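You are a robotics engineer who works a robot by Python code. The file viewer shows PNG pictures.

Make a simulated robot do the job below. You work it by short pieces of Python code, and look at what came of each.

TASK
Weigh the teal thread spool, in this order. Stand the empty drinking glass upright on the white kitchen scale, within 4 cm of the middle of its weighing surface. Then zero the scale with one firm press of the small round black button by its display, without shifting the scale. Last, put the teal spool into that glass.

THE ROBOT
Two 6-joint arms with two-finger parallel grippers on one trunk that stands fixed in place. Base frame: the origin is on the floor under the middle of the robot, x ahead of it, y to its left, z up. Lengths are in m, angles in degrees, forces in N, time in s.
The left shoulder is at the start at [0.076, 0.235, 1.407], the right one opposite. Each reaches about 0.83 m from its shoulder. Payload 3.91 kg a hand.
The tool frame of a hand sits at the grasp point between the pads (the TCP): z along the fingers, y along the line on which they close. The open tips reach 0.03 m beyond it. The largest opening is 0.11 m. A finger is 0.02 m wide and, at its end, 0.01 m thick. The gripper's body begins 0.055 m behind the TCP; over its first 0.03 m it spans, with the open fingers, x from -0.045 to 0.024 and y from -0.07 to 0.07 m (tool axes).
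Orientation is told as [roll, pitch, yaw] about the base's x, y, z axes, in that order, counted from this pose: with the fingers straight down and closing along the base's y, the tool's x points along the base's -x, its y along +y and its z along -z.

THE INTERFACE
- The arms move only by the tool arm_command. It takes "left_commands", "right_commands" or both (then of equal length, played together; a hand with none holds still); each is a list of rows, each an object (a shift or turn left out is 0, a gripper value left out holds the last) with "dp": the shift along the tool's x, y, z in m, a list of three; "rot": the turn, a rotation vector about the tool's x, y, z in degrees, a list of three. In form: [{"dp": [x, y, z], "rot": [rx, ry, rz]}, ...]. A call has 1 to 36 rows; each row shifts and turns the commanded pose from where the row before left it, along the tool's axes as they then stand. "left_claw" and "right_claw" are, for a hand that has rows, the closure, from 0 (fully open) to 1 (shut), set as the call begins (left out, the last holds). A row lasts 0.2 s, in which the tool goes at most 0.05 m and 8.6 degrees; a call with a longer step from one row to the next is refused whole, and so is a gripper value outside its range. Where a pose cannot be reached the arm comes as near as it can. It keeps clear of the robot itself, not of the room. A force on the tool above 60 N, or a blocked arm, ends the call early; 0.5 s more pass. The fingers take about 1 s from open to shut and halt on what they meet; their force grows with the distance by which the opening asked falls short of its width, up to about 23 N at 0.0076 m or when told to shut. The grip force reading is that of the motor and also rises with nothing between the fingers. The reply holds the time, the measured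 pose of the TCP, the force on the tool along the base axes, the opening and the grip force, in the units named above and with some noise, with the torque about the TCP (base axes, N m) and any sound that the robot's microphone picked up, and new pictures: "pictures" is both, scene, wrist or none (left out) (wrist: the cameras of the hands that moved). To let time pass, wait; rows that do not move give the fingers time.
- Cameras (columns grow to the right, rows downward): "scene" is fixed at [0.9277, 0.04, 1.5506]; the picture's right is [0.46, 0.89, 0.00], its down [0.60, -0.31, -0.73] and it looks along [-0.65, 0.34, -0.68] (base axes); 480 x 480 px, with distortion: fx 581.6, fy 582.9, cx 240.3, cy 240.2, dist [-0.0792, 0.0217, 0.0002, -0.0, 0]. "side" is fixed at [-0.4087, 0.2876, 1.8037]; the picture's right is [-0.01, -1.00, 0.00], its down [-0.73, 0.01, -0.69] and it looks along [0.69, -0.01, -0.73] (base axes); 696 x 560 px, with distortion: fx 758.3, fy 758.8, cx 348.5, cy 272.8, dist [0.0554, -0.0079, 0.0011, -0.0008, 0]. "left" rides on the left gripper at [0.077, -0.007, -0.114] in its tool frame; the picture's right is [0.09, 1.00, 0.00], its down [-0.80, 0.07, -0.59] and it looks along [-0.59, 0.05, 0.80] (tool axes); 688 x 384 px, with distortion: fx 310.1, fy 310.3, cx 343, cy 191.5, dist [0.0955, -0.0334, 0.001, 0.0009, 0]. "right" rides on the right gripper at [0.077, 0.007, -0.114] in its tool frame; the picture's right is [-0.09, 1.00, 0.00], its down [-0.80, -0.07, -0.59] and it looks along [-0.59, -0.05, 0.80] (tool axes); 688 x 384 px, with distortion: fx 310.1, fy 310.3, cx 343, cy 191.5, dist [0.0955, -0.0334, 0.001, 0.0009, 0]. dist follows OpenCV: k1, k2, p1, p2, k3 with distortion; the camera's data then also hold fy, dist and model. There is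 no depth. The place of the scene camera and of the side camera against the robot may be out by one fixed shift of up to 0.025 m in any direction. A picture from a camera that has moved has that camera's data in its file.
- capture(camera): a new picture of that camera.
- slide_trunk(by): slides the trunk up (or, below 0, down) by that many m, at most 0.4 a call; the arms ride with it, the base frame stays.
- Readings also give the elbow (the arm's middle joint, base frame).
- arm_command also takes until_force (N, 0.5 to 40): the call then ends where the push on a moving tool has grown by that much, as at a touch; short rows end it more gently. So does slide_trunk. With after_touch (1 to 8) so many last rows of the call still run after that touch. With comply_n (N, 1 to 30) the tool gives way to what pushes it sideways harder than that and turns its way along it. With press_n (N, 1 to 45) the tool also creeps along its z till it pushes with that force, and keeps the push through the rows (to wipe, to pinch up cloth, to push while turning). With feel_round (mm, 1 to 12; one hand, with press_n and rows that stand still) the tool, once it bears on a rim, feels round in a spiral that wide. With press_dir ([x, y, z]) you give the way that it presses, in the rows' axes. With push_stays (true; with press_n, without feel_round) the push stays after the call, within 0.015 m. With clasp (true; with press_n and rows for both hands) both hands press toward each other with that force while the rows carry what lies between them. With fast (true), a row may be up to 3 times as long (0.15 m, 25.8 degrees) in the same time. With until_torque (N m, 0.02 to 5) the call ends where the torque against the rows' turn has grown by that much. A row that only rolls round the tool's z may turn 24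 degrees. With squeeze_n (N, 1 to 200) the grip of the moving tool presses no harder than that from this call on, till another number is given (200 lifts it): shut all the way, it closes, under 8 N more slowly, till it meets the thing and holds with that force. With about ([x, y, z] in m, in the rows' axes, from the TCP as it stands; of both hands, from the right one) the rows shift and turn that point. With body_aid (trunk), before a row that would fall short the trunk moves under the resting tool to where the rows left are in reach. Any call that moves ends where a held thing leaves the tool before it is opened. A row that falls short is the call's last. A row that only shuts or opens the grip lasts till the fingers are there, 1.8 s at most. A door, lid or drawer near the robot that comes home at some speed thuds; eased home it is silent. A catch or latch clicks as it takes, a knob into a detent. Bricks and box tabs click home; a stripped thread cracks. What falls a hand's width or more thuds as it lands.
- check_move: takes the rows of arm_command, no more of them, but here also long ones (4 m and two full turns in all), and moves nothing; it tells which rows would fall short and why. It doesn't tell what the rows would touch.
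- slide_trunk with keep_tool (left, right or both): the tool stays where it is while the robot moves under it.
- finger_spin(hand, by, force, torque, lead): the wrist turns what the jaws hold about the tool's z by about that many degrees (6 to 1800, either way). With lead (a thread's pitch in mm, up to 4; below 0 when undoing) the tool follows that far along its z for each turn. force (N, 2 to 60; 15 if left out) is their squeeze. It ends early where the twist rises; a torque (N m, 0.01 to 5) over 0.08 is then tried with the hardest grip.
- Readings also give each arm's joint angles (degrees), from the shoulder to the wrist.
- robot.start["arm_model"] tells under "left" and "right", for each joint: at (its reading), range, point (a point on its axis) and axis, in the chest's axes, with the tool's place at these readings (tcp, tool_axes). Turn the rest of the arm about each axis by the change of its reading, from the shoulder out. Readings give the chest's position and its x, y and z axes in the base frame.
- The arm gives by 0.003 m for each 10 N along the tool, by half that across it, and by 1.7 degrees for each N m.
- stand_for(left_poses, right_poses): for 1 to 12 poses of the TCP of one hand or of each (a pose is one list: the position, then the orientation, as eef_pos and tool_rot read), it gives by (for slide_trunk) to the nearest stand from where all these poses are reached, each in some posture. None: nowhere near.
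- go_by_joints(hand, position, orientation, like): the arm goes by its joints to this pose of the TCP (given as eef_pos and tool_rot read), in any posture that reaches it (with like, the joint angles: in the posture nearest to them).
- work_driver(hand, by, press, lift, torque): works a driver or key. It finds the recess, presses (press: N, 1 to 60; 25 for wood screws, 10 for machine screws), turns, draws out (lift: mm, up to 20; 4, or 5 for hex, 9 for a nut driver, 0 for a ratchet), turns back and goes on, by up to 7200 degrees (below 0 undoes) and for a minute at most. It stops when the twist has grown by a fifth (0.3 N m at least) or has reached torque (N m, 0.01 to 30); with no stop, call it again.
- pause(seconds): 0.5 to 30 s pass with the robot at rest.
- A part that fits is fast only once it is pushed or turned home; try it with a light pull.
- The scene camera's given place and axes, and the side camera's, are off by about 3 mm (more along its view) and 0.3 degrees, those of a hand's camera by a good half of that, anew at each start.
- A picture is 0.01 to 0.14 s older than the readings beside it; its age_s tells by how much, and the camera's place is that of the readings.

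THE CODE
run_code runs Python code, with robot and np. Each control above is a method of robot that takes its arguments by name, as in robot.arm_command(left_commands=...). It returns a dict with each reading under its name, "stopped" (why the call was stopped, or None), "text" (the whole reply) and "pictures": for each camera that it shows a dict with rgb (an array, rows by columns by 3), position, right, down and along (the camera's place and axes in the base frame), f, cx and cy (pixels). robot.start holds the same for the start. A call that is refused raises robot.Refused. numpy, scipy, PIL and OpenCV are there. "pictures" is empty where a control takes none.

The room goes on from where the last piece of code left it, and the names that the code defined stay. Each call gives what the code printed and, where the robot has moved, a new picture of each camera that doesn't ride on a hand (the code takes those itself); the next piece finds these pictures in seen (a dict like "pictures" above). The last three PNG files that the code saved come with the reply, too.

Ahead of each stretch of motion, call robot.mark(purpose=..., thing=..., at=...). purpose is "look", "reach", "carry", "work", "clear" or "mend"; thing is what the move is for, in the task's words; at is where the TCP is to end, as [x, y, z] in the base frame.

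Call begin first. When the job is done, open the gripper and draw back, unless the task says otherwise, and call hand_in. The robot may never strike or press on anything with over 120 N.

Request:
begin()

```text
The code runs in /workdir/runs/start0.
clock: 0.0
left_eef_pos: [0.2952, 0.4047, 1.1586]
left_tool_rot: [-0.1, 0.1, 0.0]
left_contact_force: [-0.8, 0.1, -0.8]
left_moment: [0.03, -0.01, 0.0]
left_opening: 0.11
left_finger_force: 0.1
left_joint angles: [-14.4, 89.5, 0.0, 137.0, 79.5, -80.6, 44.3]
left_elbow: [0.0733, 0.5848, 1.4012]
right_eef_pos: [0.5975, 0.0518, 1.1487]
right_tool_rot: [-0.1, 0.2, -0.1]
right_contact_force: [-1.1, -0.5, -0.6]
right_moment: [-0.02, 0.01, 0.0]
right_opening: 0.1098
right_finger_force: 0.1
right_joint angles: [58.6, -19.9, 0.0, 59.2, -5.0, -115.0, 26.7]
right_elbow: [0.3539, -0.0758, 1.2369]
trunk travel left (down, up): [-0.901, 0.039]
chest position: [0.0046, 0.0043, 1.4059]
chest axes: [[1.0, 0.0, -0.0035], [0.0, 1.0, -0.0027], [0.0035, 0.0027, 1.0]]
at 0 s; pictures: scene, side
```

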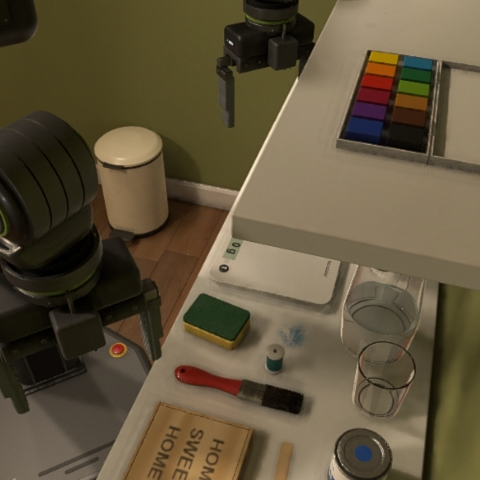

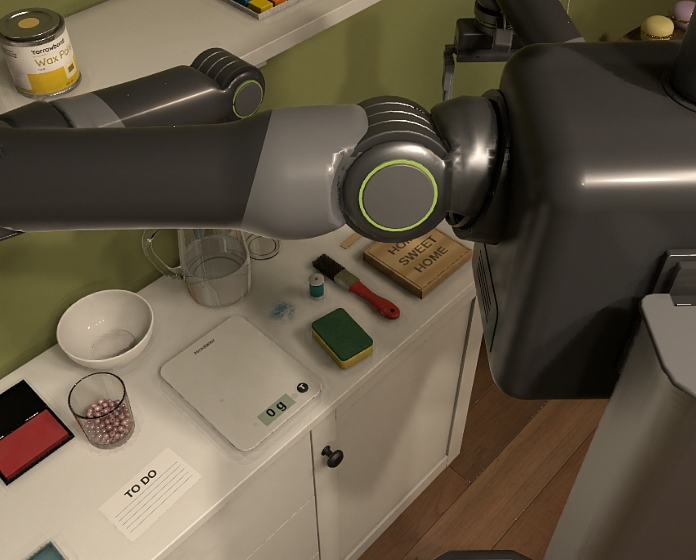

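```python
import cv2, json
from PIL import Image
print(robot.start.keys())
for k,v in robot.start.items():
    if k not in('pictures','text'): print(k,v)
P={}
for c in ['scene','side','left','right']:
    r=robot.capture(camera=c)
    p=r['pictures'][c]; P[c]=p
    print(c,{k:v for k,v in p.items() if k!='rgb'})
def save(name,rgb,s=1,box=None):
    im=Image.fromarray(np.asarray(rgb).astype(np.uint8))
    if box: im=im.crop(box)
    im=im.resize((int(im.width*s),int(im.height*s)),Image.LANCZOS); im.save(name)
save('scene0.png',P['scene']['rgb'],2.5)
save('side0.png',P['side']['rgb'],2)
save('left0.png',P['left']['rgb'],2)
save('right0.png',P['right']['rgb'],2)
```

```text
dict_keys(['stopped', 'text', 'clock', 'left_eef_pos', 'left_tool_rot', 'left_contact_force', 'left_moment', 'left_opening', 'left_finger_force', 'left_joint angles', 'left_elbow', 'right_eef_pos', 'right_tool_rot', 'right_contact_force', 'right_moment', 'right_opening', 'right_finger_force', 'right_joint angles', 'right_elbow', 'trunk travel left (down, up)', 'chest position', 'chest axes', 'pictures', 'arm_model'])
stopped None
clock 0.0
left_eef_pos [0.2952, 0.4047, 1.1586]
left_tool_rot [-0.1, 0.1, 0.0]
left_contact_force [-0.8, 0.1, -0.8]
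left_moment [0.03, -0.01, 0.0]
left_opening 0.11
left_finger_force 0.1
left_joint angles [-14.4, 89.5, 0.0, 137.0, 79.5, -80.6, 44.3]
left_elbow [0.0733, 0.5848, 1.4012]
right_eef_pos [0.5975, 0.0518, 1.1487]
right_tool_rot [-0.1, 0.2, -0.1]
right_contact_force [-1.1, -0.5, -0.6]
right_moment [-0.02, 0.01, 0.0]
right_opening 0.1098
right_finger_force 0.1
right_joint angles [58.6, -19.9, 0.0, 59.2, -5.0, -115.0, 26.7]
right_elbow [0.3539, -0.0758, 1.2369]
trunk travel left (down, up) [-0.901, 0.039]
chest position [0.0046, 0.0043, 1.4059]
chest axes [[1.0, 0.0, -0.0035], [0.0, 1.0, -0.0027], [0.0035, 0.0027, 1.0]]
arm_model {'left': {'at': [-14.38, 89.46, 0.0, 137.03, 79.51, -80.6, 44.25], 'range': [[-66.0, 170.0], [-23.0, 147.0], [0.0, 0.0], [2.0, 144.0], [-164.0, 164.0], [-115.0, 115.0], [-172.0, 172.0]], 'point': [[0.0751, 0.1612, 0.0009], [0.0708, 0.2311, 0.0016], [0.0641, 0.3359, 0.0017], [0.0679, 0.5816, -0.0029], [0.1469, 0.5323, -0.0214], [0.2863, 0.3966, -0.0534], [0.2867, 0.3968, -0.1084]], 'axis': [[0.0009, -0.9682, -0.25], [0.9695, 0.0621, -0.2372], [0.0, 0.0, 0.0], [-0.2367, -0.0143, -0.9715], [-0.7074, 0.6879, 0.1623], [-0.698, -0.7161, -0.0069], [-0.0056, -0.0042, 1.0]], 'slides': [False, False, False, False, False, False, False], 'tcp': [0.2874, 0.3974, -0.2434], 'tool_axes': [[-1.0, 0.0002, -0.0056], [0.0002, 1.0, 0.0042], [0.0056, 0.0042, -1.0]]}, 'right': {'at': [58.59, -19.95, 0.0, 59.2, -5.04, -115.0, 26.71], 'range': [[-66.0, 170.0], [-23.0, 147.0], [0.0, 0.0], [2.0, 144.0], [-164.0, 164.0], [-115.0, 115.0], [-172.0, 172.0]], 'point': [[0.0751, -0.1688, 0.0], [0.0899, -0.2368, 0.0079], [0.1641, -0.1905, -0.0502], [0.3477, -0.0784, -0.1691], [0.4295, -0.0354, -0.1472], [0.5887, 0.0445, -0.0626], [0.589, 0.0448, -0.1176]], 'axis': [[-0.0009, -0.9696, 0.2448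], [-0.5183, -0.2089, -0.8293], [0.0, 0.0, 0.0], [0.4809, -0.8731, -0.0806], [0.8073, 0.405, 0.4291], [0.449, -0.8935, -0.0013], [0.0058, 0.0044, -1.0]], 'slides': [False, False, False, False, False, False, False], 'tcp': [0.5898, 0.0454, -0.2526], 'tool_axes': [[-1.0, 0.0005, -0.0058], [0.0004, 1.0, 0.0044], [0.0058, 0.0044, -1.0]]}}
scene {'position': array([0.9277, 0.04  , 1.5506]), 'right': array([0.4601, 0.8879, 0.    ]), 'down': array([ 0.6042, -0.3131, -0.7327]), 'along': array([-0.6506,  0.3371, -0.6805]), 'f': 581.6, 'cx': 240.3, 'cy': 240.2, 'fy': 582.9, 'dist': array([-0.0792,  0.0217,  0.0002, -0.    ,  0.    ]), 'model': 'radial', 'age_s': 0.101}
side {'position': array([-0.4087,  0.2876,  1.8037]), 'right': array([-0.015 , -0.9999,  0.    ]), 'down': array([-0.7278,  0.0109, -0.6857]), 'along': array([ 0.6857, -0.0103, -0.7279]), 'f': 758.3, 'cx': 348.5, 'cy': 272.8, 'fy': 758.8, 'dist': array([ 0.0554, -0.0079,  0.0011, -0.0008,  0.    ]), 'model': 'radial', 'age_s': 0.075}
left {'position': array([0.2189, 0.3974, 1.273 ]), 'right': array([-8.740e-02,  9.961e-01, -3.000e-04]), 'down': array([0.8024, 0.0705, 0.5926]), 'along': array([ 0.5903,  0.0516, -0.8055]), 'f': 310.1, 'cx': 343.0, 'cy': 191.5, 'fy': 310.3, 'dist': array([ 0.0955, -0.0334,  0.001 ,  0.0009,  0.    ]), 'model': 'radial', 'age_s': 0.033}
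right {'position': array([0.5208, 0.0599, 1.2639]), 'right': array([ 8.890e-02,  9.961e-01, -8.000e-04]), 'down': array([ 0.8015, -0.0711,  0.5937]), 'along': array([ 0.5913, -0.0534, -0.8047]), 'f': 310.1, 'cx': 343.0, 'cy': 191.5, 'fy': 310.3, 'dist': array([ 0.0955, -0.0334,  0.001 ,  0.0009,  0.    ]), 'model': 'radial', 'age_s': 0.044}
at 0 s; pictures: side0.png, left0.png, right0.png
```

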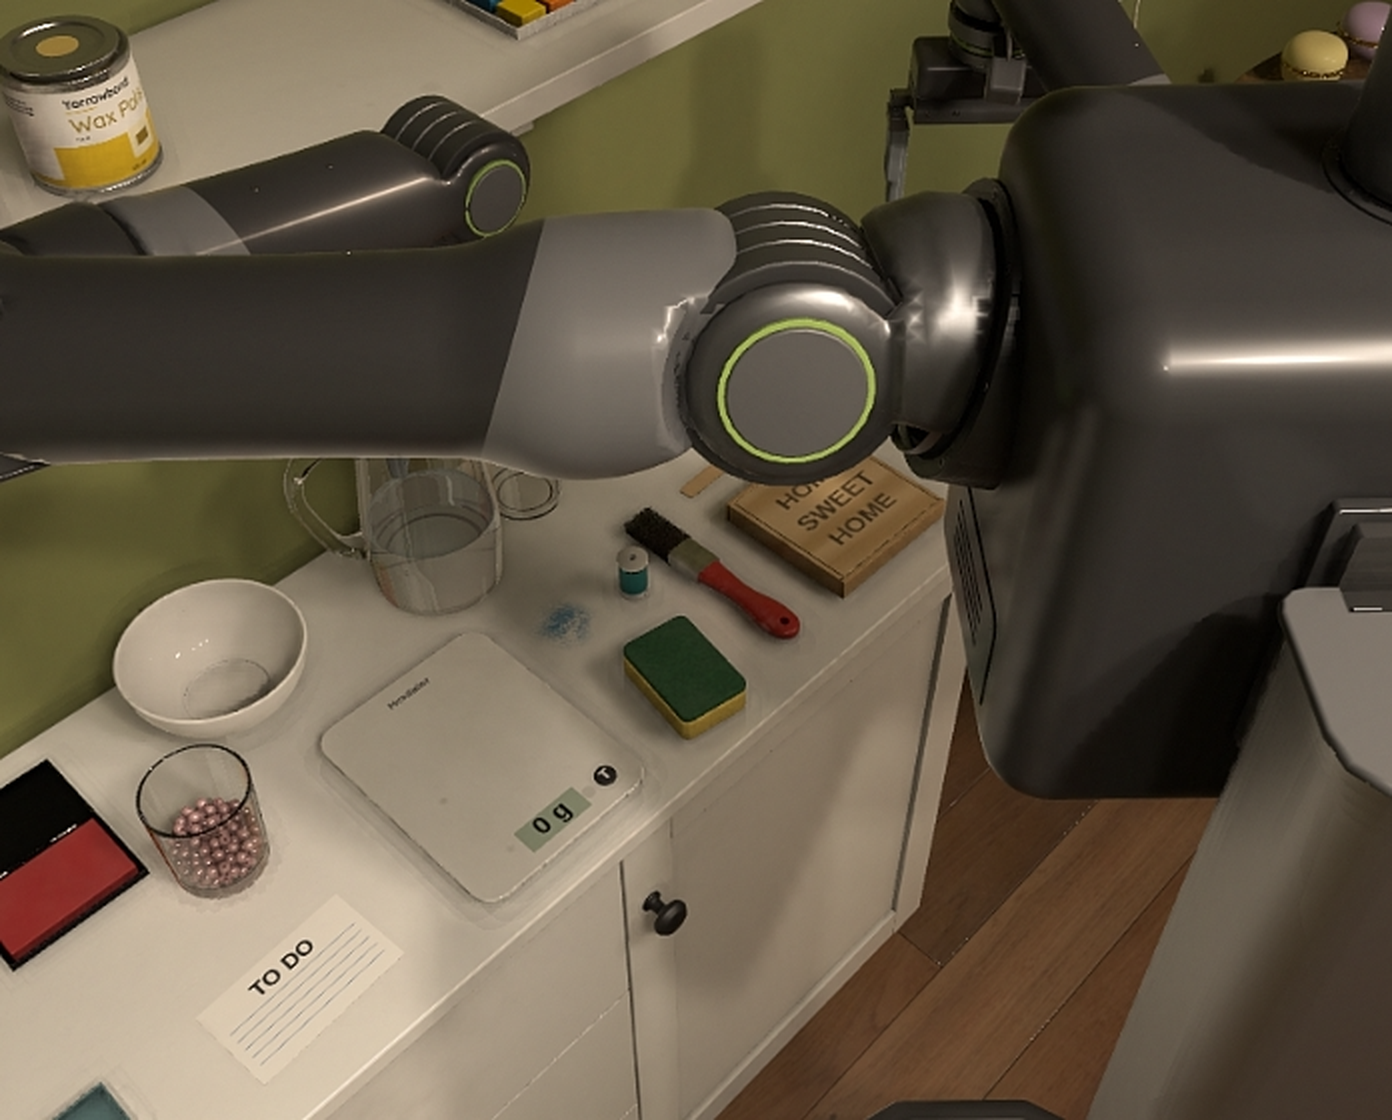

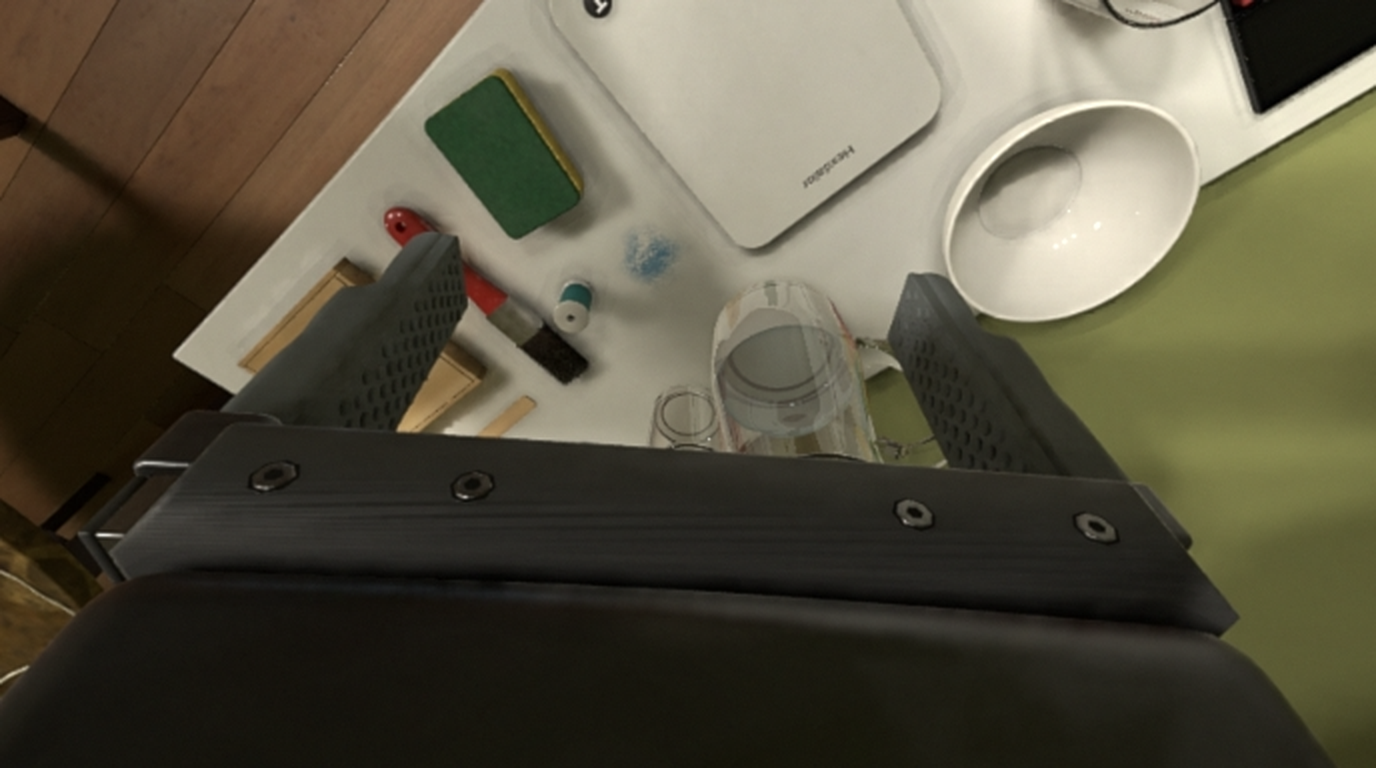

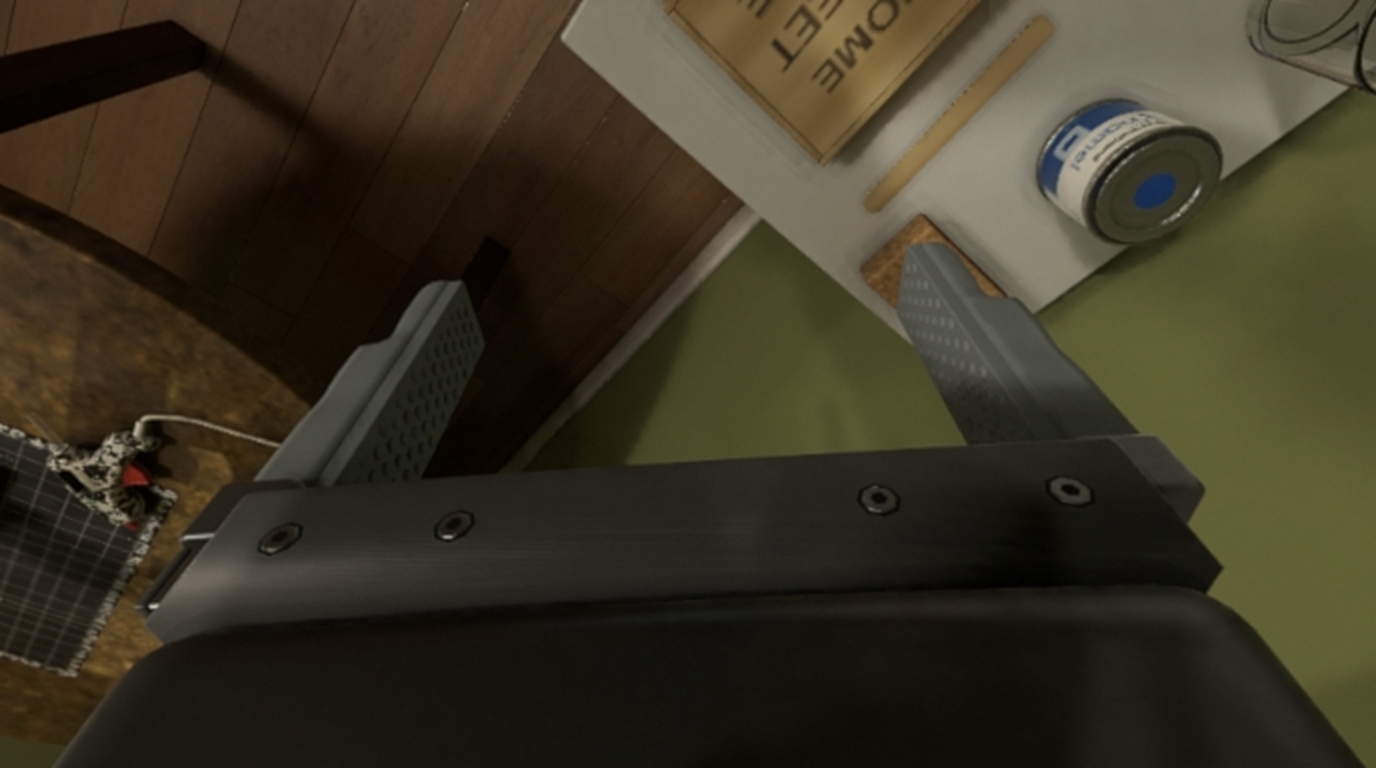

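View /workdir/runs/start0/scene0.png

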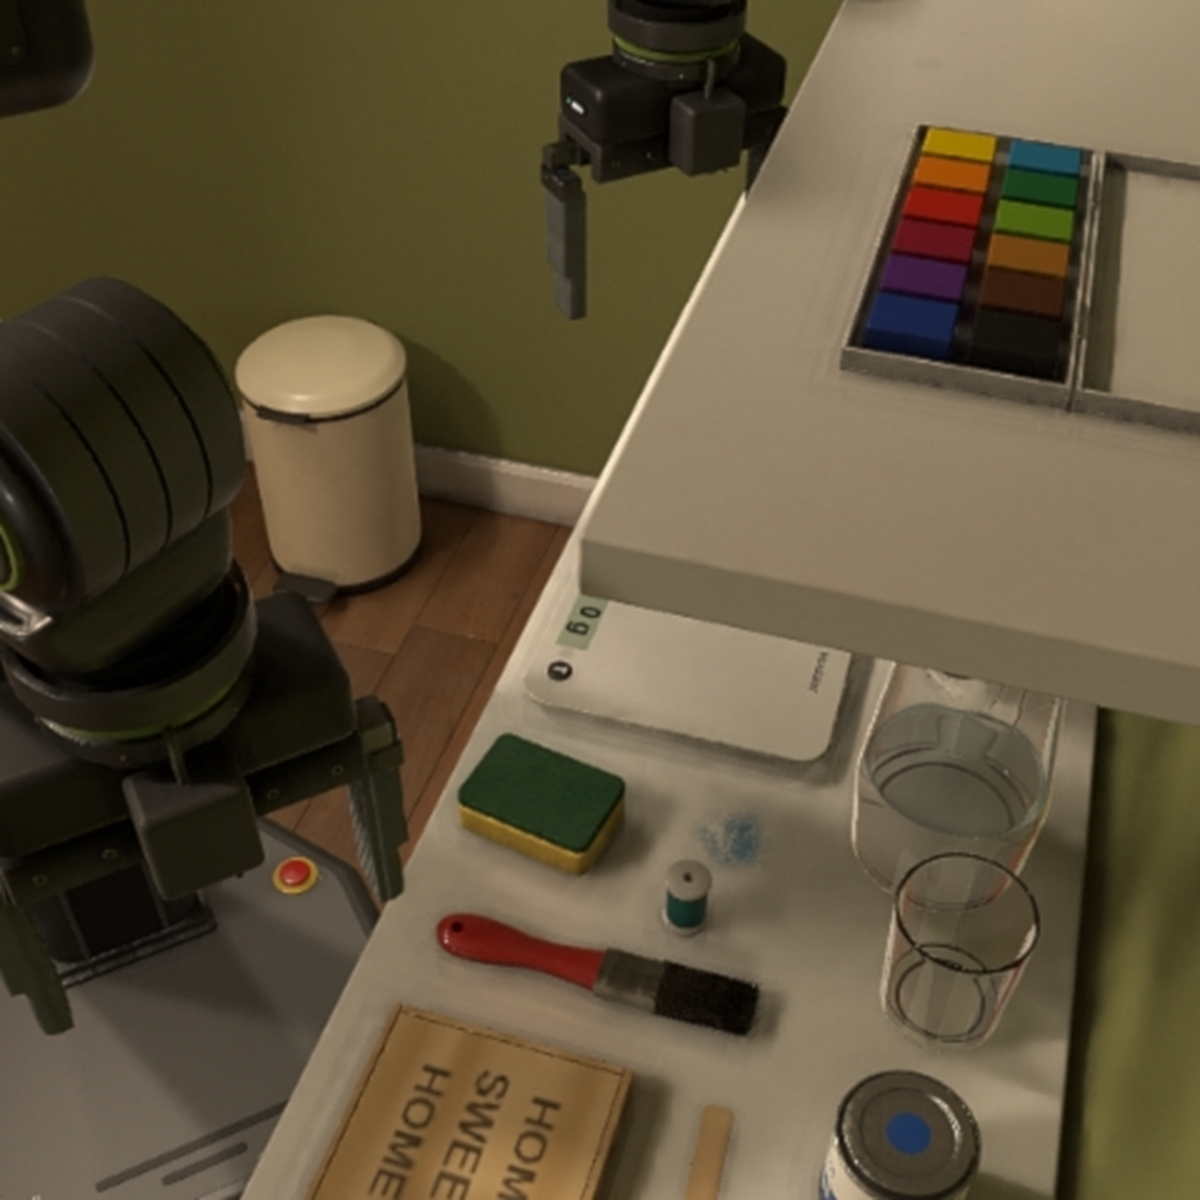

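```python
from scipy.optimize import least_squares
from scipy.spatial.transform import Rotation as Rot
np.set_printoptions(precision=4,suppress=True)
def Kof(p): return np.array([[p['f'],0,p['cx']],[0,p['fy'],p['cy']],[0,0,1.]])
def Rof(p):
    M=np.array([p['right'],p['down'],p['along']],float)
    U,_,Vt=np.linalg.svd(M); return U@Vt
def ray(p,uv):
    n=cv2.undistortPointsIter(np.array([[uv]],float),Kof(p),np.array(p['dist'],float),None,None,(3,100,1e-10))[0,0]
    d=Rof(p).T@np.array([n[0],n[1],1]); return np.array(p['position'],float),d/np.linalg.norm(d)
def proj(p,X):
    X=np.atleast_2d(np.array(X,float)); c=(X-p['position'])@Rof(p).T
    return cv2.projectPoints(c,np.zeros(3),np.zeros(3),Kof(p),np.array(p['dist'],float))[0][:,0]
def onz(p,uv,z):
    o,d=ray(p,uv); return o+d*(z-o[2])/d[2]
def tri(obs):
    A=np.zeros((3,3));b=np.zeros(3)
    for p,uv in obs:
        o,d=ray(p,uv);M=np.eye(3)-np.outer(d,d);A+=M;b+=M@o
    X=np.linalg.solve(A,b)
    return X,[np.round(proj(p,X)[0]-uv,1) for p,uv in obs]
def up(u,v,s): return np.array([(u+.5)/s-.5,(v+.5)/s-.5])
sc={'scene':2.5,'side':2,'left':2,'right':2}
F={
'button':dict(scene=(559,670),side=(604,775),left=(598,3)),
'spooltop':dict(scene=(688,878),side=(633,558),left=(571,317)),
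'brushhole':dict(scene=(457,927),side=(785,621),left=(401,226)),
'cantop':dict(scene=(908,1133),right=(1155,190)),
'boxc1':dict(scene=(401,1006),side=(843,583),left=(343,259)),
'boxc2':dict(scene=(632,1070),side=(728,504),left=(478,380)),
'stickend':dict(scene=(718,1107),side=(686,494),left=(531,401),right=(1046,22)),
'blue':dict(scene=(733,838),side=(566,623),left=(650,255)),
'logo':dict(scene=(818,672),side=(409,693),left=(829,167)),
}
for k,v in F.items():
    X,e=tri([(P[c],up(*uv,sc[c])) for c,uv in v.items()]); print(k,X,e)
save('a.png',P['scene']['rgb'],6,(300,250,450,480))
save('b.png',P['side']['rgb'],5,(130,210,420,460))
save('c.png',P['left']['rgb'],5,(180,0,490,240))
```

```text
button [0.2722 0.3473 0.8163] [array([ 0.8, -1.6]), array([1.9, 2.5]), array([0.6, 4.2])]
spooltop [0.4844 0.3281 0.8369] [array([-0.1, -0.7]), array([1.2, 1.8]), array([0.9, 2.2])]
brushhole [0.4334 0.1971 0.8094] [array([-0.1, -1.4]), array([1.6, 2.2]), array([1.8, 3.3])]
cantop [0.6901 0.3376 0.8644] [array([ 0.5, -0.8]), array([-1.2,  0.2])]
boxc1 [0.4694 0.1459 0.8114] [array([-0.4, -1.8]), array([0.8, 4.4]), array([0.9, 5.6])]
boxc2 [0.5702 0.2423 0.8166] [array([-1.3, -0.7]), array([1.4, 1.4]), array([2.1, 2.1])]
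stickend [0.6029 0.2811 0.7974] [array([-0.3, -1.4]), array([1.1, 1.4]), array([0.7, 0.6]), array([-0.2,  2.3])]
blue [0.4447 0.3872 0.7962] [array([ 0.2, -1. ]), array([1. , 2.4]), array([0.3, 2.8])]
logo [0.357  0.5111 0.8136] [array([ 1. , -1.4]), array([0.5, 2.5]), array([-1.6,  2.8])]
at 0 s; pictures: a.png, b.png, c.png
```

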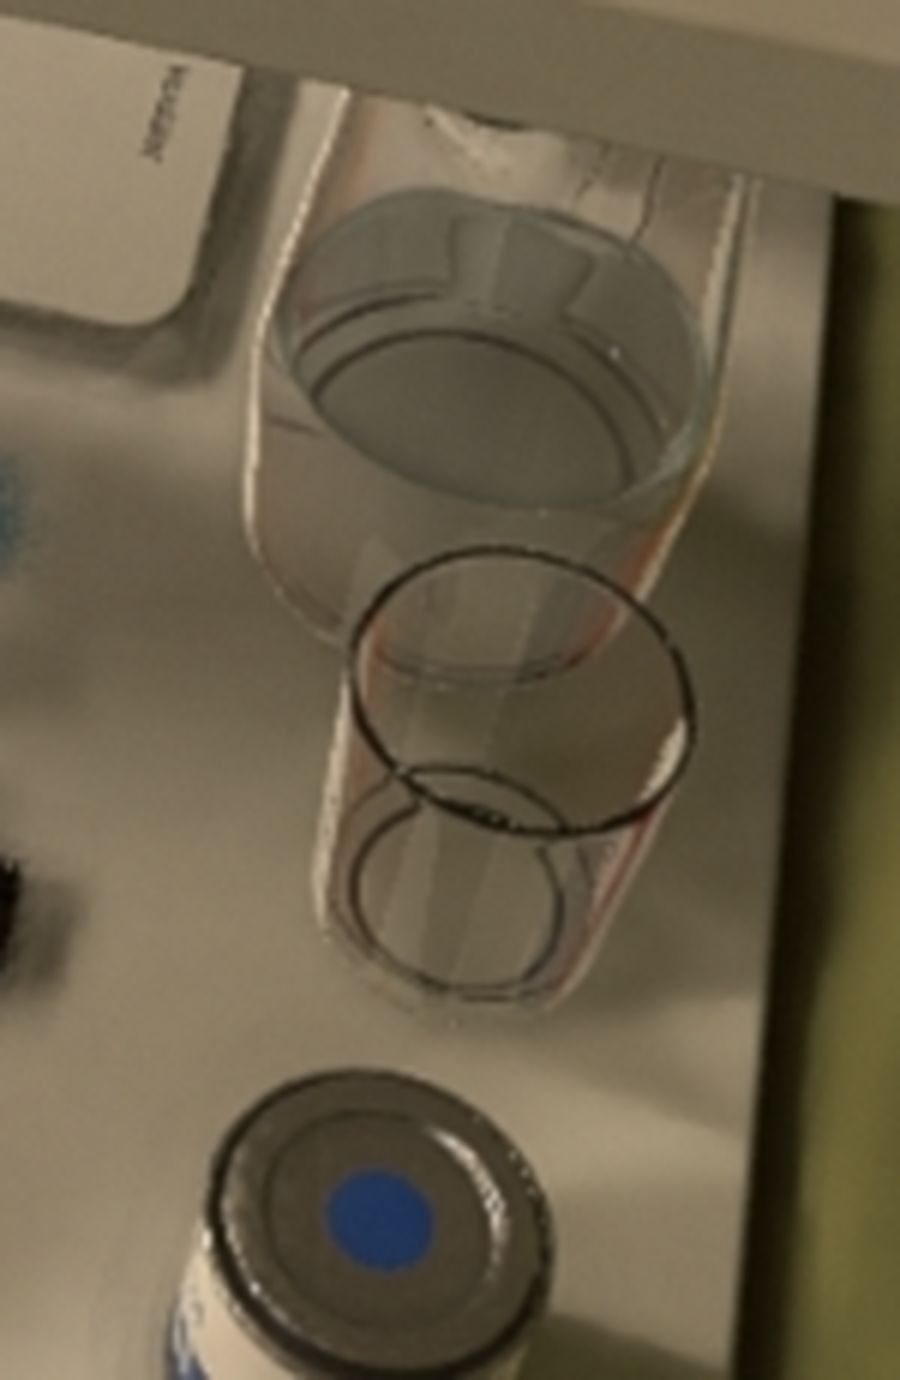

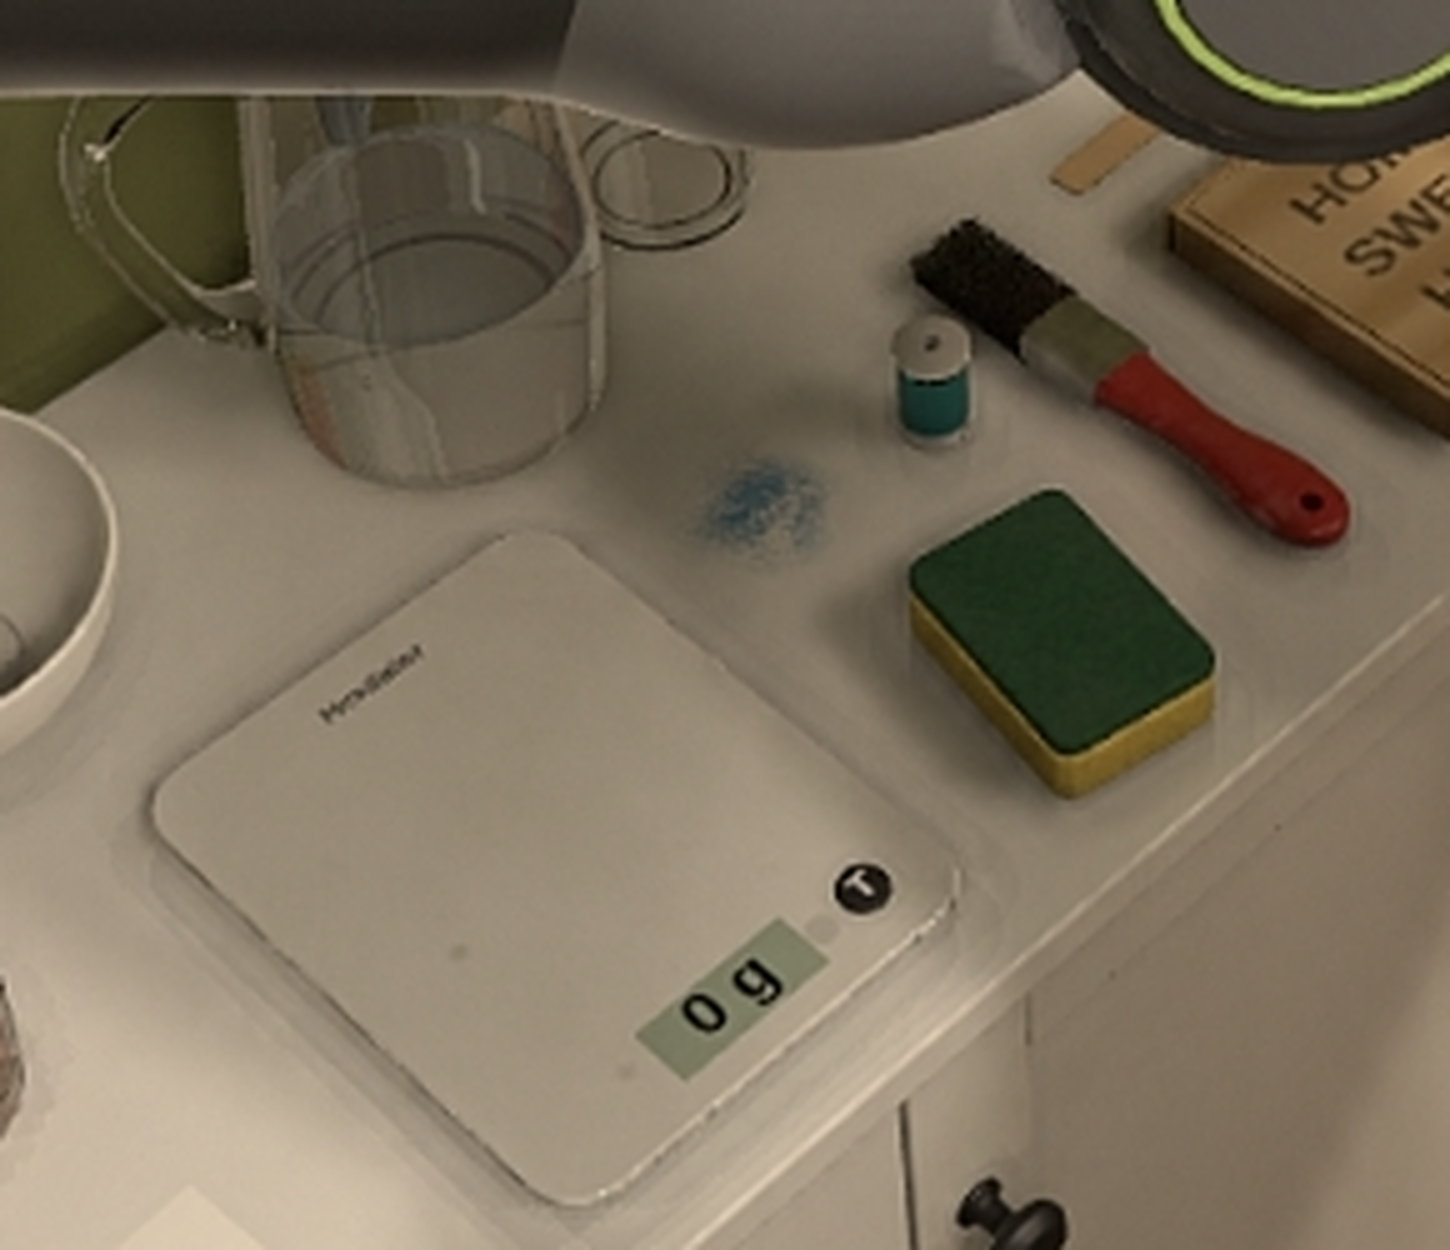

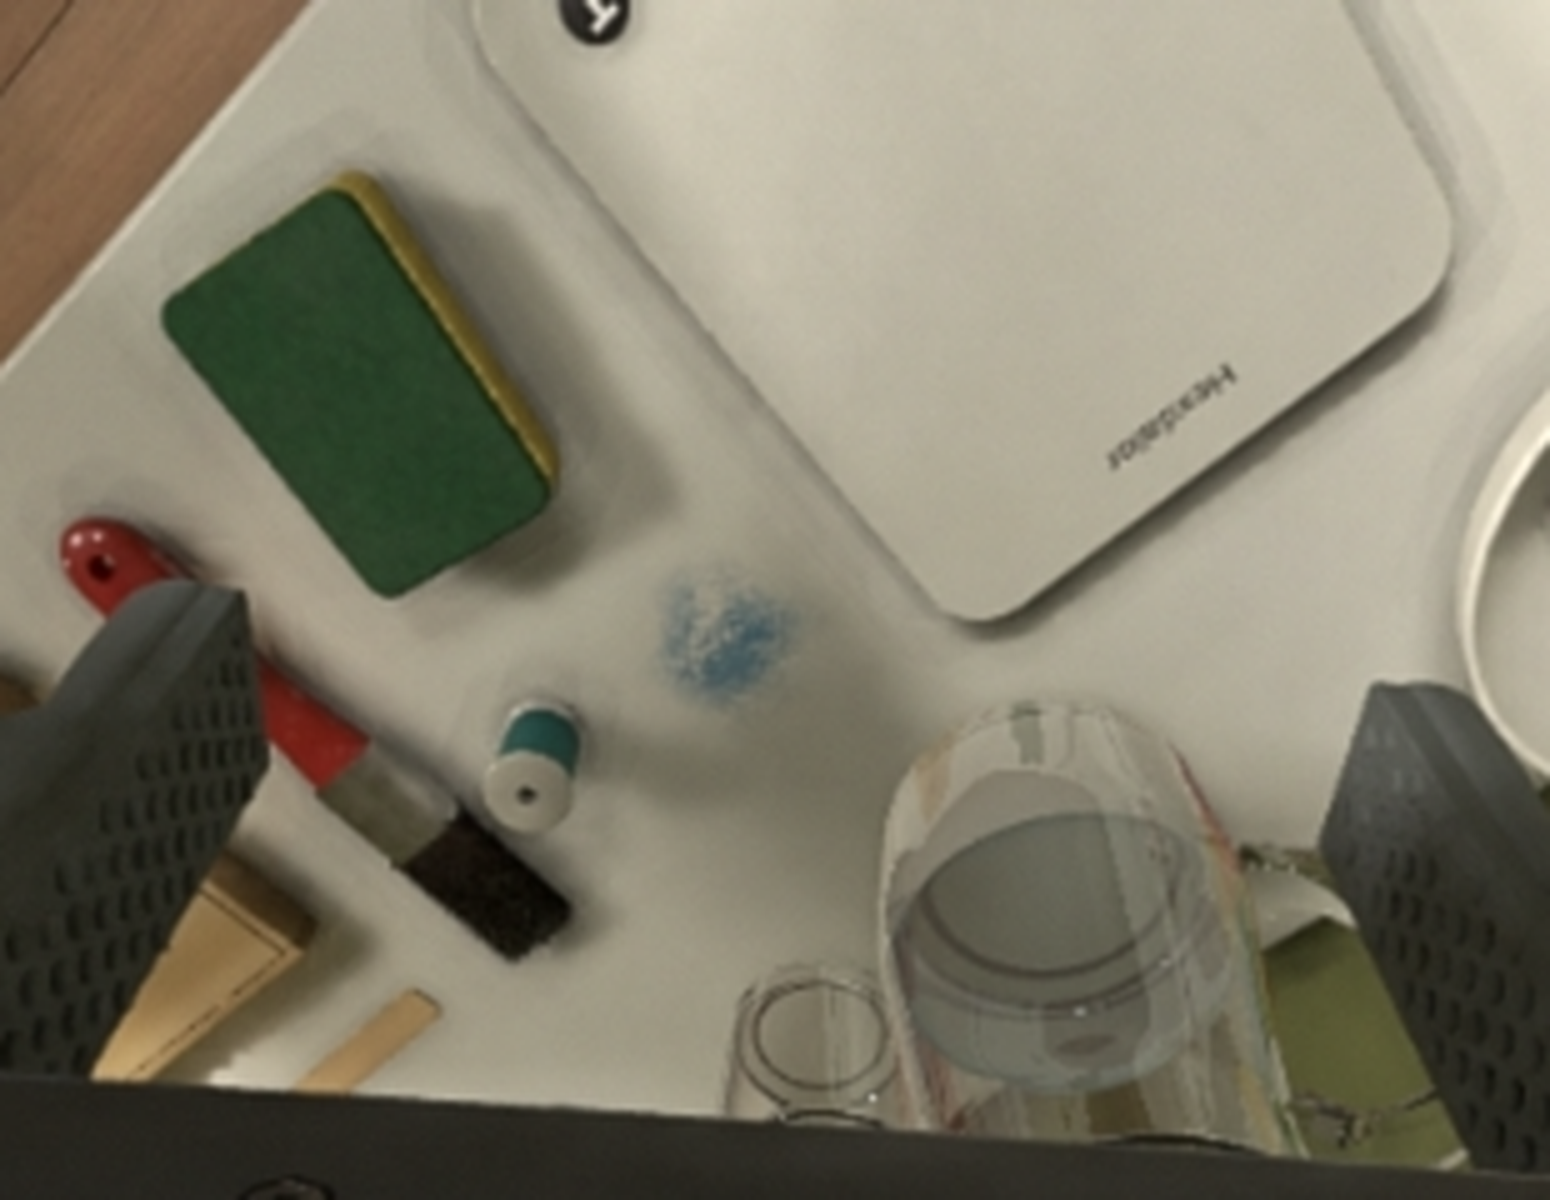

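```python
R0=np.array([[-1,0,0],[0,1,0],[0,0,-1.]])
def Rtool(rpy): return Rot.from_euler('xyz',rpy,degrees=True).as_matrix()@R0
def rpy_of(R): return Rot.from_matrix(R@R0.T).as_euler('xyz',degrees=True)
from PIL import ImageDraw
def overlay(name,p,polys,s=3,box=None,col=(255,0,0)):
    im=Image.fromarray(np.asarray(p['rgb']).astype(np.uint8))
    if box is None: box=(0,0,im.width,im.height)
    im=im.crop(box); im=im.resize((int(im.width*s),int(im.height*s)),Image.BICUBIC)
    d=ImageDraw.Draw(im)
    for poly in polys:
        uv=(proj(p,poly)-box[:2]+.5)*s-.5
        if len(uv)==1:
            u,v=uv[0]; d.line([u-5,v,u+5,v],fill=col); d.line([u,v-5,u,v+5],fill=col)
        else: d.line([tuple(x) for x in uv],fill=col,width=1)
    im.save(name)
def tips(pos,rpy,op):
    R=Rtool(rpy);out=[]
    for s in(-1,1):
        q=np.array([[-.01,s*op/2,.03],[.01,s*op/2,.03],[.01,s*(op/2+.01),.03],[-.01,s*(op/2+.01),.03],[-.01,s*op/2,.03]])
        out.append(q@R.T+pos)
    return out
S=robot.start
pl=tips(np.array(S['left_eef_pos']),S['left_tool_rot'],.11)+tips(np.array(S['right_eef_pos']),S['right_tool_rot'],.11)
overlay('a.png',P['scene'],pl,5,(0,240,200,440))
overlay('b.png',P['scene'],pl,6,(190,0,340,150))
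overlay('c.png',P['side'],pl,6,(420,0,570,150))
```

```text
at 0 s; pictures: a.png, b.png, c.png
```

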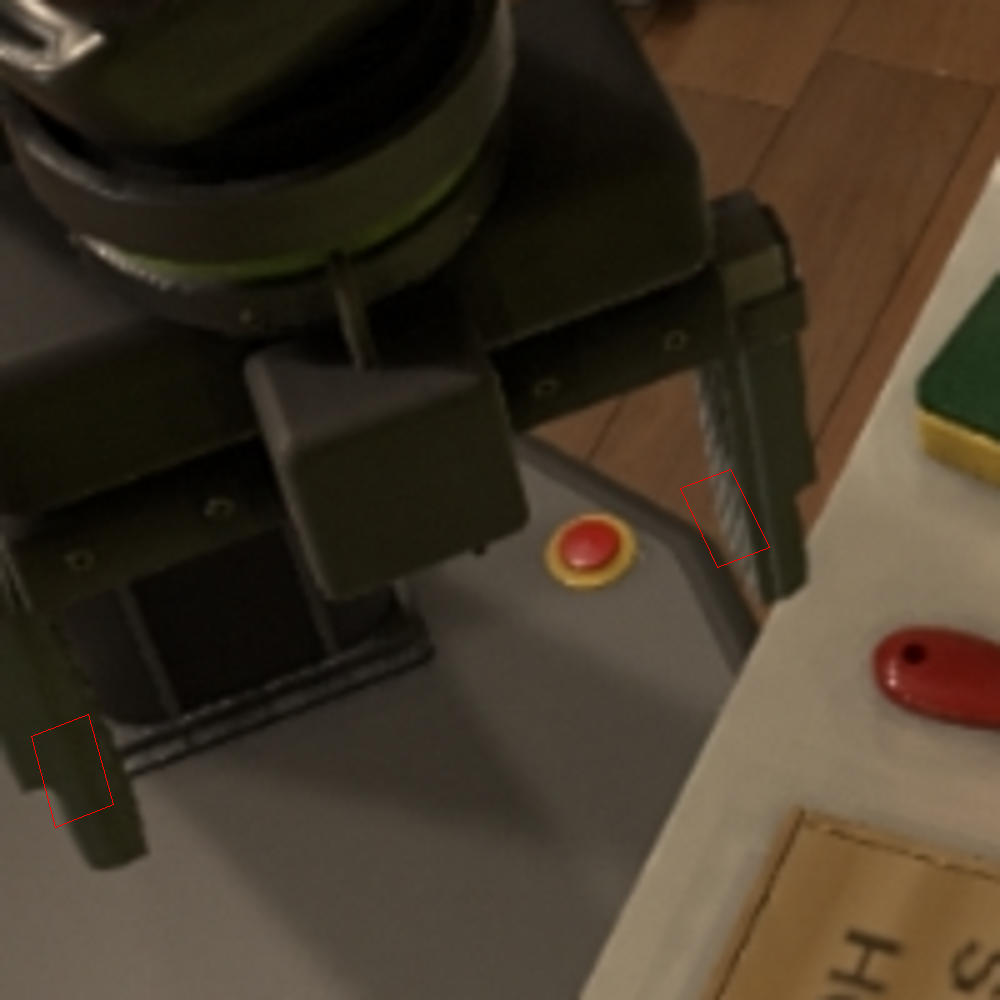

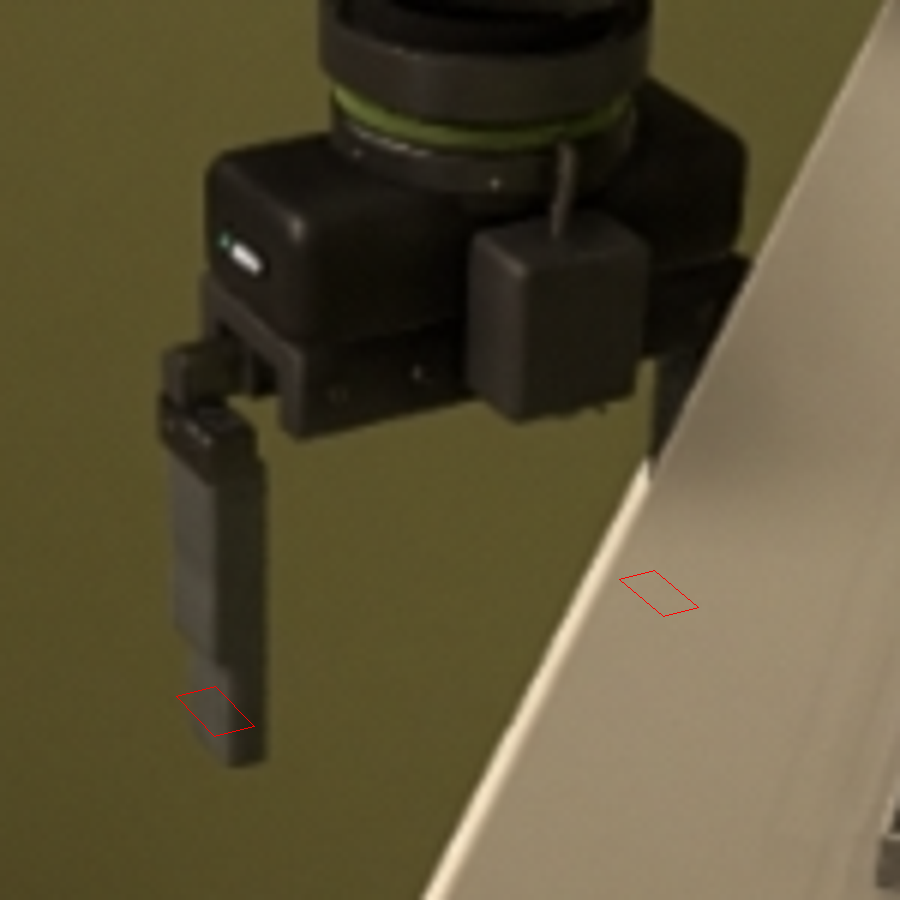

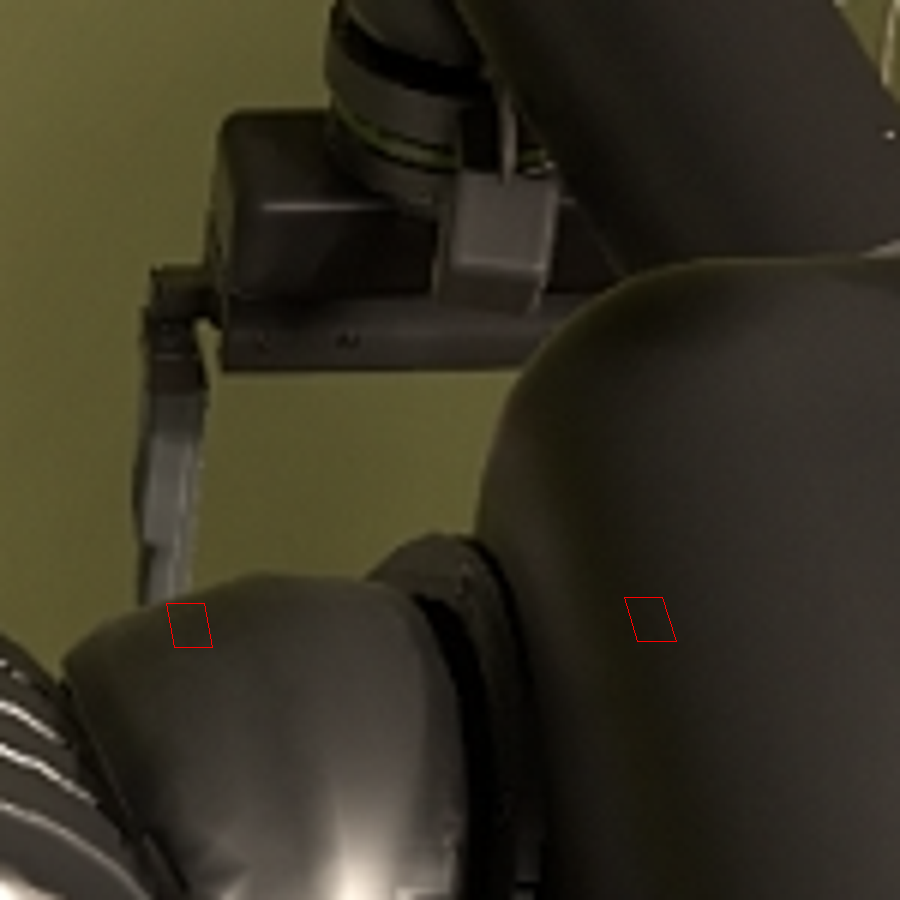

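```python
def cr(u,v,s,box): return up(u,v,s)+np.array(box[:2])
bs=(130,210); bl=(180,0)
obs={
'button':dict(scene=up(559,670,2.5),side=cr(862,889,5,bs),left=cr(595,8,5,bl)),
'spooltop':dict(scene=up(688,878,2.5),side=cr(932,343,5,bs),left=cr(526,794,5,bl)),
'brushhole':dict(scene=up(457,927,2.5),side=cr(1311,501,5,bs),left=cr(101,565,5,bl)),
'cantop':dict(scene=cr(380,1220,6,(300,250)),right=up(1155,190,2)),
'boxc2':dict(scene=up(632,1070,2.5),side=cr(1169,213,5,bs),left=cr(305,953,5,bl)),
'stickend':dict(scene=up(718,1107,2.5),side=cr(1064,187,5,bs),left=cr(430,1000,5,bl),right=up(1046,22,2)),
'logo':dict(scene=cr(165,113,6,(300,250)),side=cr(372,685,5,bs),left=cr(1171,418,5,bl)),
'ferr':dict(scene=up(657,1009,2.5),side=cr(1072,291,5,bs),left=cr(405,870,5,bl)),
'dispc':dict(scene=up(590,650,2.5),side=cr(781,918,5,bs)),
'counterc':dict(left=up(174,355,2),right=up(562,38,2)),
}
Rr=Rtool(S['right_tool_rot']);Rl=Rtool(S['left_tool_rot'])
known=[('scene',np.array(S['right_eef_pos'])+Rr@[-.009,-.06,.03],cr(118,862,5,(0,240))),
('scene',np.array(S['right_eef_pos'])+Rr@[-.009,.06,.03],cr(788,594,5,(0,240))),
('scene',np.array(S['left_eef_pos'])+Rl@[-.009,-.06,.03],cr(248,764,6,(190,0)))]
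cams=['scene','side','left','right']
def adj(p,dt,dr):
    q=dict(p); q['position']=np.array(p['position'])+dt
    M=Rof(p)@Rot.from_rotvec(dr).as_matrix().T
    q['right'],q['down'],q['along']=M; return q
names=list(obs)
X0=np.array([tri([(P[c],uv) for c,uv in obs[k].items()])[0] for k in names])
def unpack(x):
    sh=x[:3]; Q={}
    for i,c in enumerate(cams):
        Q[c]=adj(P[c],x[3+6*i:6+6*i]+(sh if i<2 else 0),x[6+6*i:9+6*i])
    return Q,x[27:].reshape(-1,3)
def res(x):
    Q,X=unpack(x); r=[x[:3]/.015]
    for i in range(4):
        k=1 if i<2 else .6
        r+=[x[3+6*i:6+6*i]/(.003*k),x[6+6*i:9+6*i]/np.radians(.3*k)]
    for k,Xk in zip(names,X):
        for c,uv in obs[k].items(): r.append((proj(Q[c],Xk)[0]-uv)/.6)
    for c,Xk,uv in known: r.append((proj(Q[c],Xk)[0]-uv)/1.)
    return np.concatenate(r)
sol=least_squares(res,np.r_[np.zeros(27),X0.ravel()],loss='soft_l1')
Q,X=unpack(sol.x); print(sol.x[:3]);print(sol.x[3:27].reshape(4,6))
for k,Xk in zip(names,X): print(k,Xk,[np.round(proj(Q[c],Xk)[0]-uv,1) for c,uv in obs[k].items()])
for c,Xk,uv in known: print(proj(Q[c],Xk)[0]-uv)
xba=sol.x.copy()
```

```text
[-0.0086 -0.005   0.0067]
[[ 0.     -0.0003  0.0002  0.0017 -0.0023 -0.005 ]
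 [-0.0003  0.0001  0.      0.0014  0.0018 -0.0011]
 [ 0.0005 -0.0007 -0.     -0.0016 -0.0005  0.0002]
 [-0.001  -0.     -0.0001 -0.      0.0016  0.0001]]
button [0.268  0.3454 0.8195] [array([0.5, 0.1]), array([ 0.3, -0.2]), array([ 0. , -0.3])]
spooltop [0.479  0.3259 0.842 ] [array([-0.3, -0. ]), array([0.1, 0.2]), array([0.3, 0.3])]
brushhole [0.4281 0.1952 0.8136] [array([-0. , -0.2]), array([0.4, 0.5]), array([0.2, 0.6])]
cantop [0.6852 0.3335 0.8716] [array([ 0.1, -0.1]), array([-0.1, -0. ])]
boxc2 [0.5646 0.2417 0.8198] [array([-0.2,  0.1]), array([-0.5, -0.4]), array([-0.1, -0.3])]
stickend [0.598  0.2793 0.8001] [array([0.1, 0.2]), array([-0. , -0.2]), array([-0.3, -0.3]), array([ 0.1, -0.1])]
logo [0.3525 0.509  0.8174] [array([ 0.2, -0.1]), array([-0.1,  0.1]), array([-0.2, -0.1])]
ferr [0.5326 0.2767 0.8106] [array([ 0.4, -0.1]), array([0.1, 0.3]), array([-0.3,  0.1])]
dispc [0.2583 0.372  0.8184] [array([-1. ,  0.2]), array([-0.7, -0.2])]
counterc [ 0.5765 -0.0269  0.7982] [array([0., 0.]), array([-0., -0.])]
[ 0.4341 -0.4428]
[-2.6     0.5845]
[ 0.4141 -0.1257]
at 0 s; pictures: none, as the robot has not moved
```

```python
save('a.png',P['right']['rgb'],8,(560,0,688,90))
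save('b.png',P['side']['rgb'],4,(0,0,400,140))
ZC=0.798
# glass rim in scene
b=(300,250)
rim=[cr(u,v,6,b) for u,v in [(352,668),(375,600),(430,560),(500,548),(580,565),(650,618),(693,705),(680,775),(630,820),(560,833),(480,820),(410,783),(368,730)]]
def circ(pts):
    A=np.c_[2*pts[:,:2],np.ones(len(pts))];s=np.linalg.lstsq(A,(pts[:,:2]**2).sum(1),rcond=None)[0]
    r=np.sqrt(s[2]+s[0]**2+s[1]**2);return s[:2],r,np.std(np.linalg.norm(pts[:,:2]-s[:2],axis=1))
for z in (.87,.88,.89,.9,.91,.92): print(z,circ(np.array([onz(Q['scene'],uv,z) for uv in rim])))
print('bottom inner',tri([(Q['scene'],cr(457,893,6,b)),(Q['side'],cr(662,177,5,bs)),(Q['left'],cr(820,1034,5,bl))]))
print('scale',[onz(Q['side'],cr(u,v,5,bs),.818) for u,v in [(170,775),(495,540),(580,545),(950,865),(940,920),(620,1185),(530,1185),(160,840)]])
print('counter front',[onz(Q['side'],up(u,v,2),ZC) for u,v in [(320,1117),(945,567)]],[onz(Q['scene'],up(u,v,2.5),ZC) for u,v in [(245,1195),(578,530)]])
print('counter back',[onz(Q['scene'],up(u,v,2.5),ZC) for u,v in [(1098,712),(1058,1195)]],[onz(Q['side'],up(u,v,2),ZC) for u,v in [(0,755),(320,557)]])
```

```text
0.87 (array([0.5908, 0.4442]), np.float64(0.040585491611289416), np.float64(0.00041374258596816205))
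0.88 (array([0.5956, 0.4383]), np.float64(0.03999515704987132), np.float64(0.00040772451058380797))
0.89 (array([0.6004, 0.4323]), np.float64(0.03940482248845417), np.float64(0.00040170643519945427))
0.9 (array([0.6052, 0.4263]), np.float64(0.0388144879270348), np.float64(0.00039568835981510506))
0.91 (array([0.6099, 0.4204]), np.float64(0.03822415336561164), np.float64(0.0003896702844307241))
0.92 (array([0.6147, 0.4144]), np.float64(0.03763381880419154), np.float64(0.00038365220904636144))
bottom inner (array([0.6005, 0.4307, 0.8039]), [array([-0.3,  0. ]), array([-0. ,  0.4]), array([0.1, 0.5])])
scale [array([0.3171, 0.5692, 0.818 ]), array([0.4132, 0.4743, 0.818 ]), array([0.4104, 0.4453, 0.818 ]), array([0.2772, 0.3185, 0.818 ]), array([0.2566, 0.3214, 0.818 ]), array([0.1657, 0.4144, 0.818 ]), array([0.1662, 0.4408, 0.818 ]), array([0.2918, 0.5684, 0.818 ])]
counter front [array([0.0123, 0.5304, 0.798 ]), array([0.5029, 0.0459, 0.798 ])] [array([0.524 , 0.0271, 0.798 ]), array([0.1141, 0.4377, 0.798 ])]
counter back [array([0.4646, 0.6767, 0.798 ]), array([0.7284, 0.4159, 0.798 ])] [array([0.3131, 0.8318, 0.798 ]), array([0.5251, 0.6111, 0.798 ])]
at 0 s; pictures: a.png, b.png
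```

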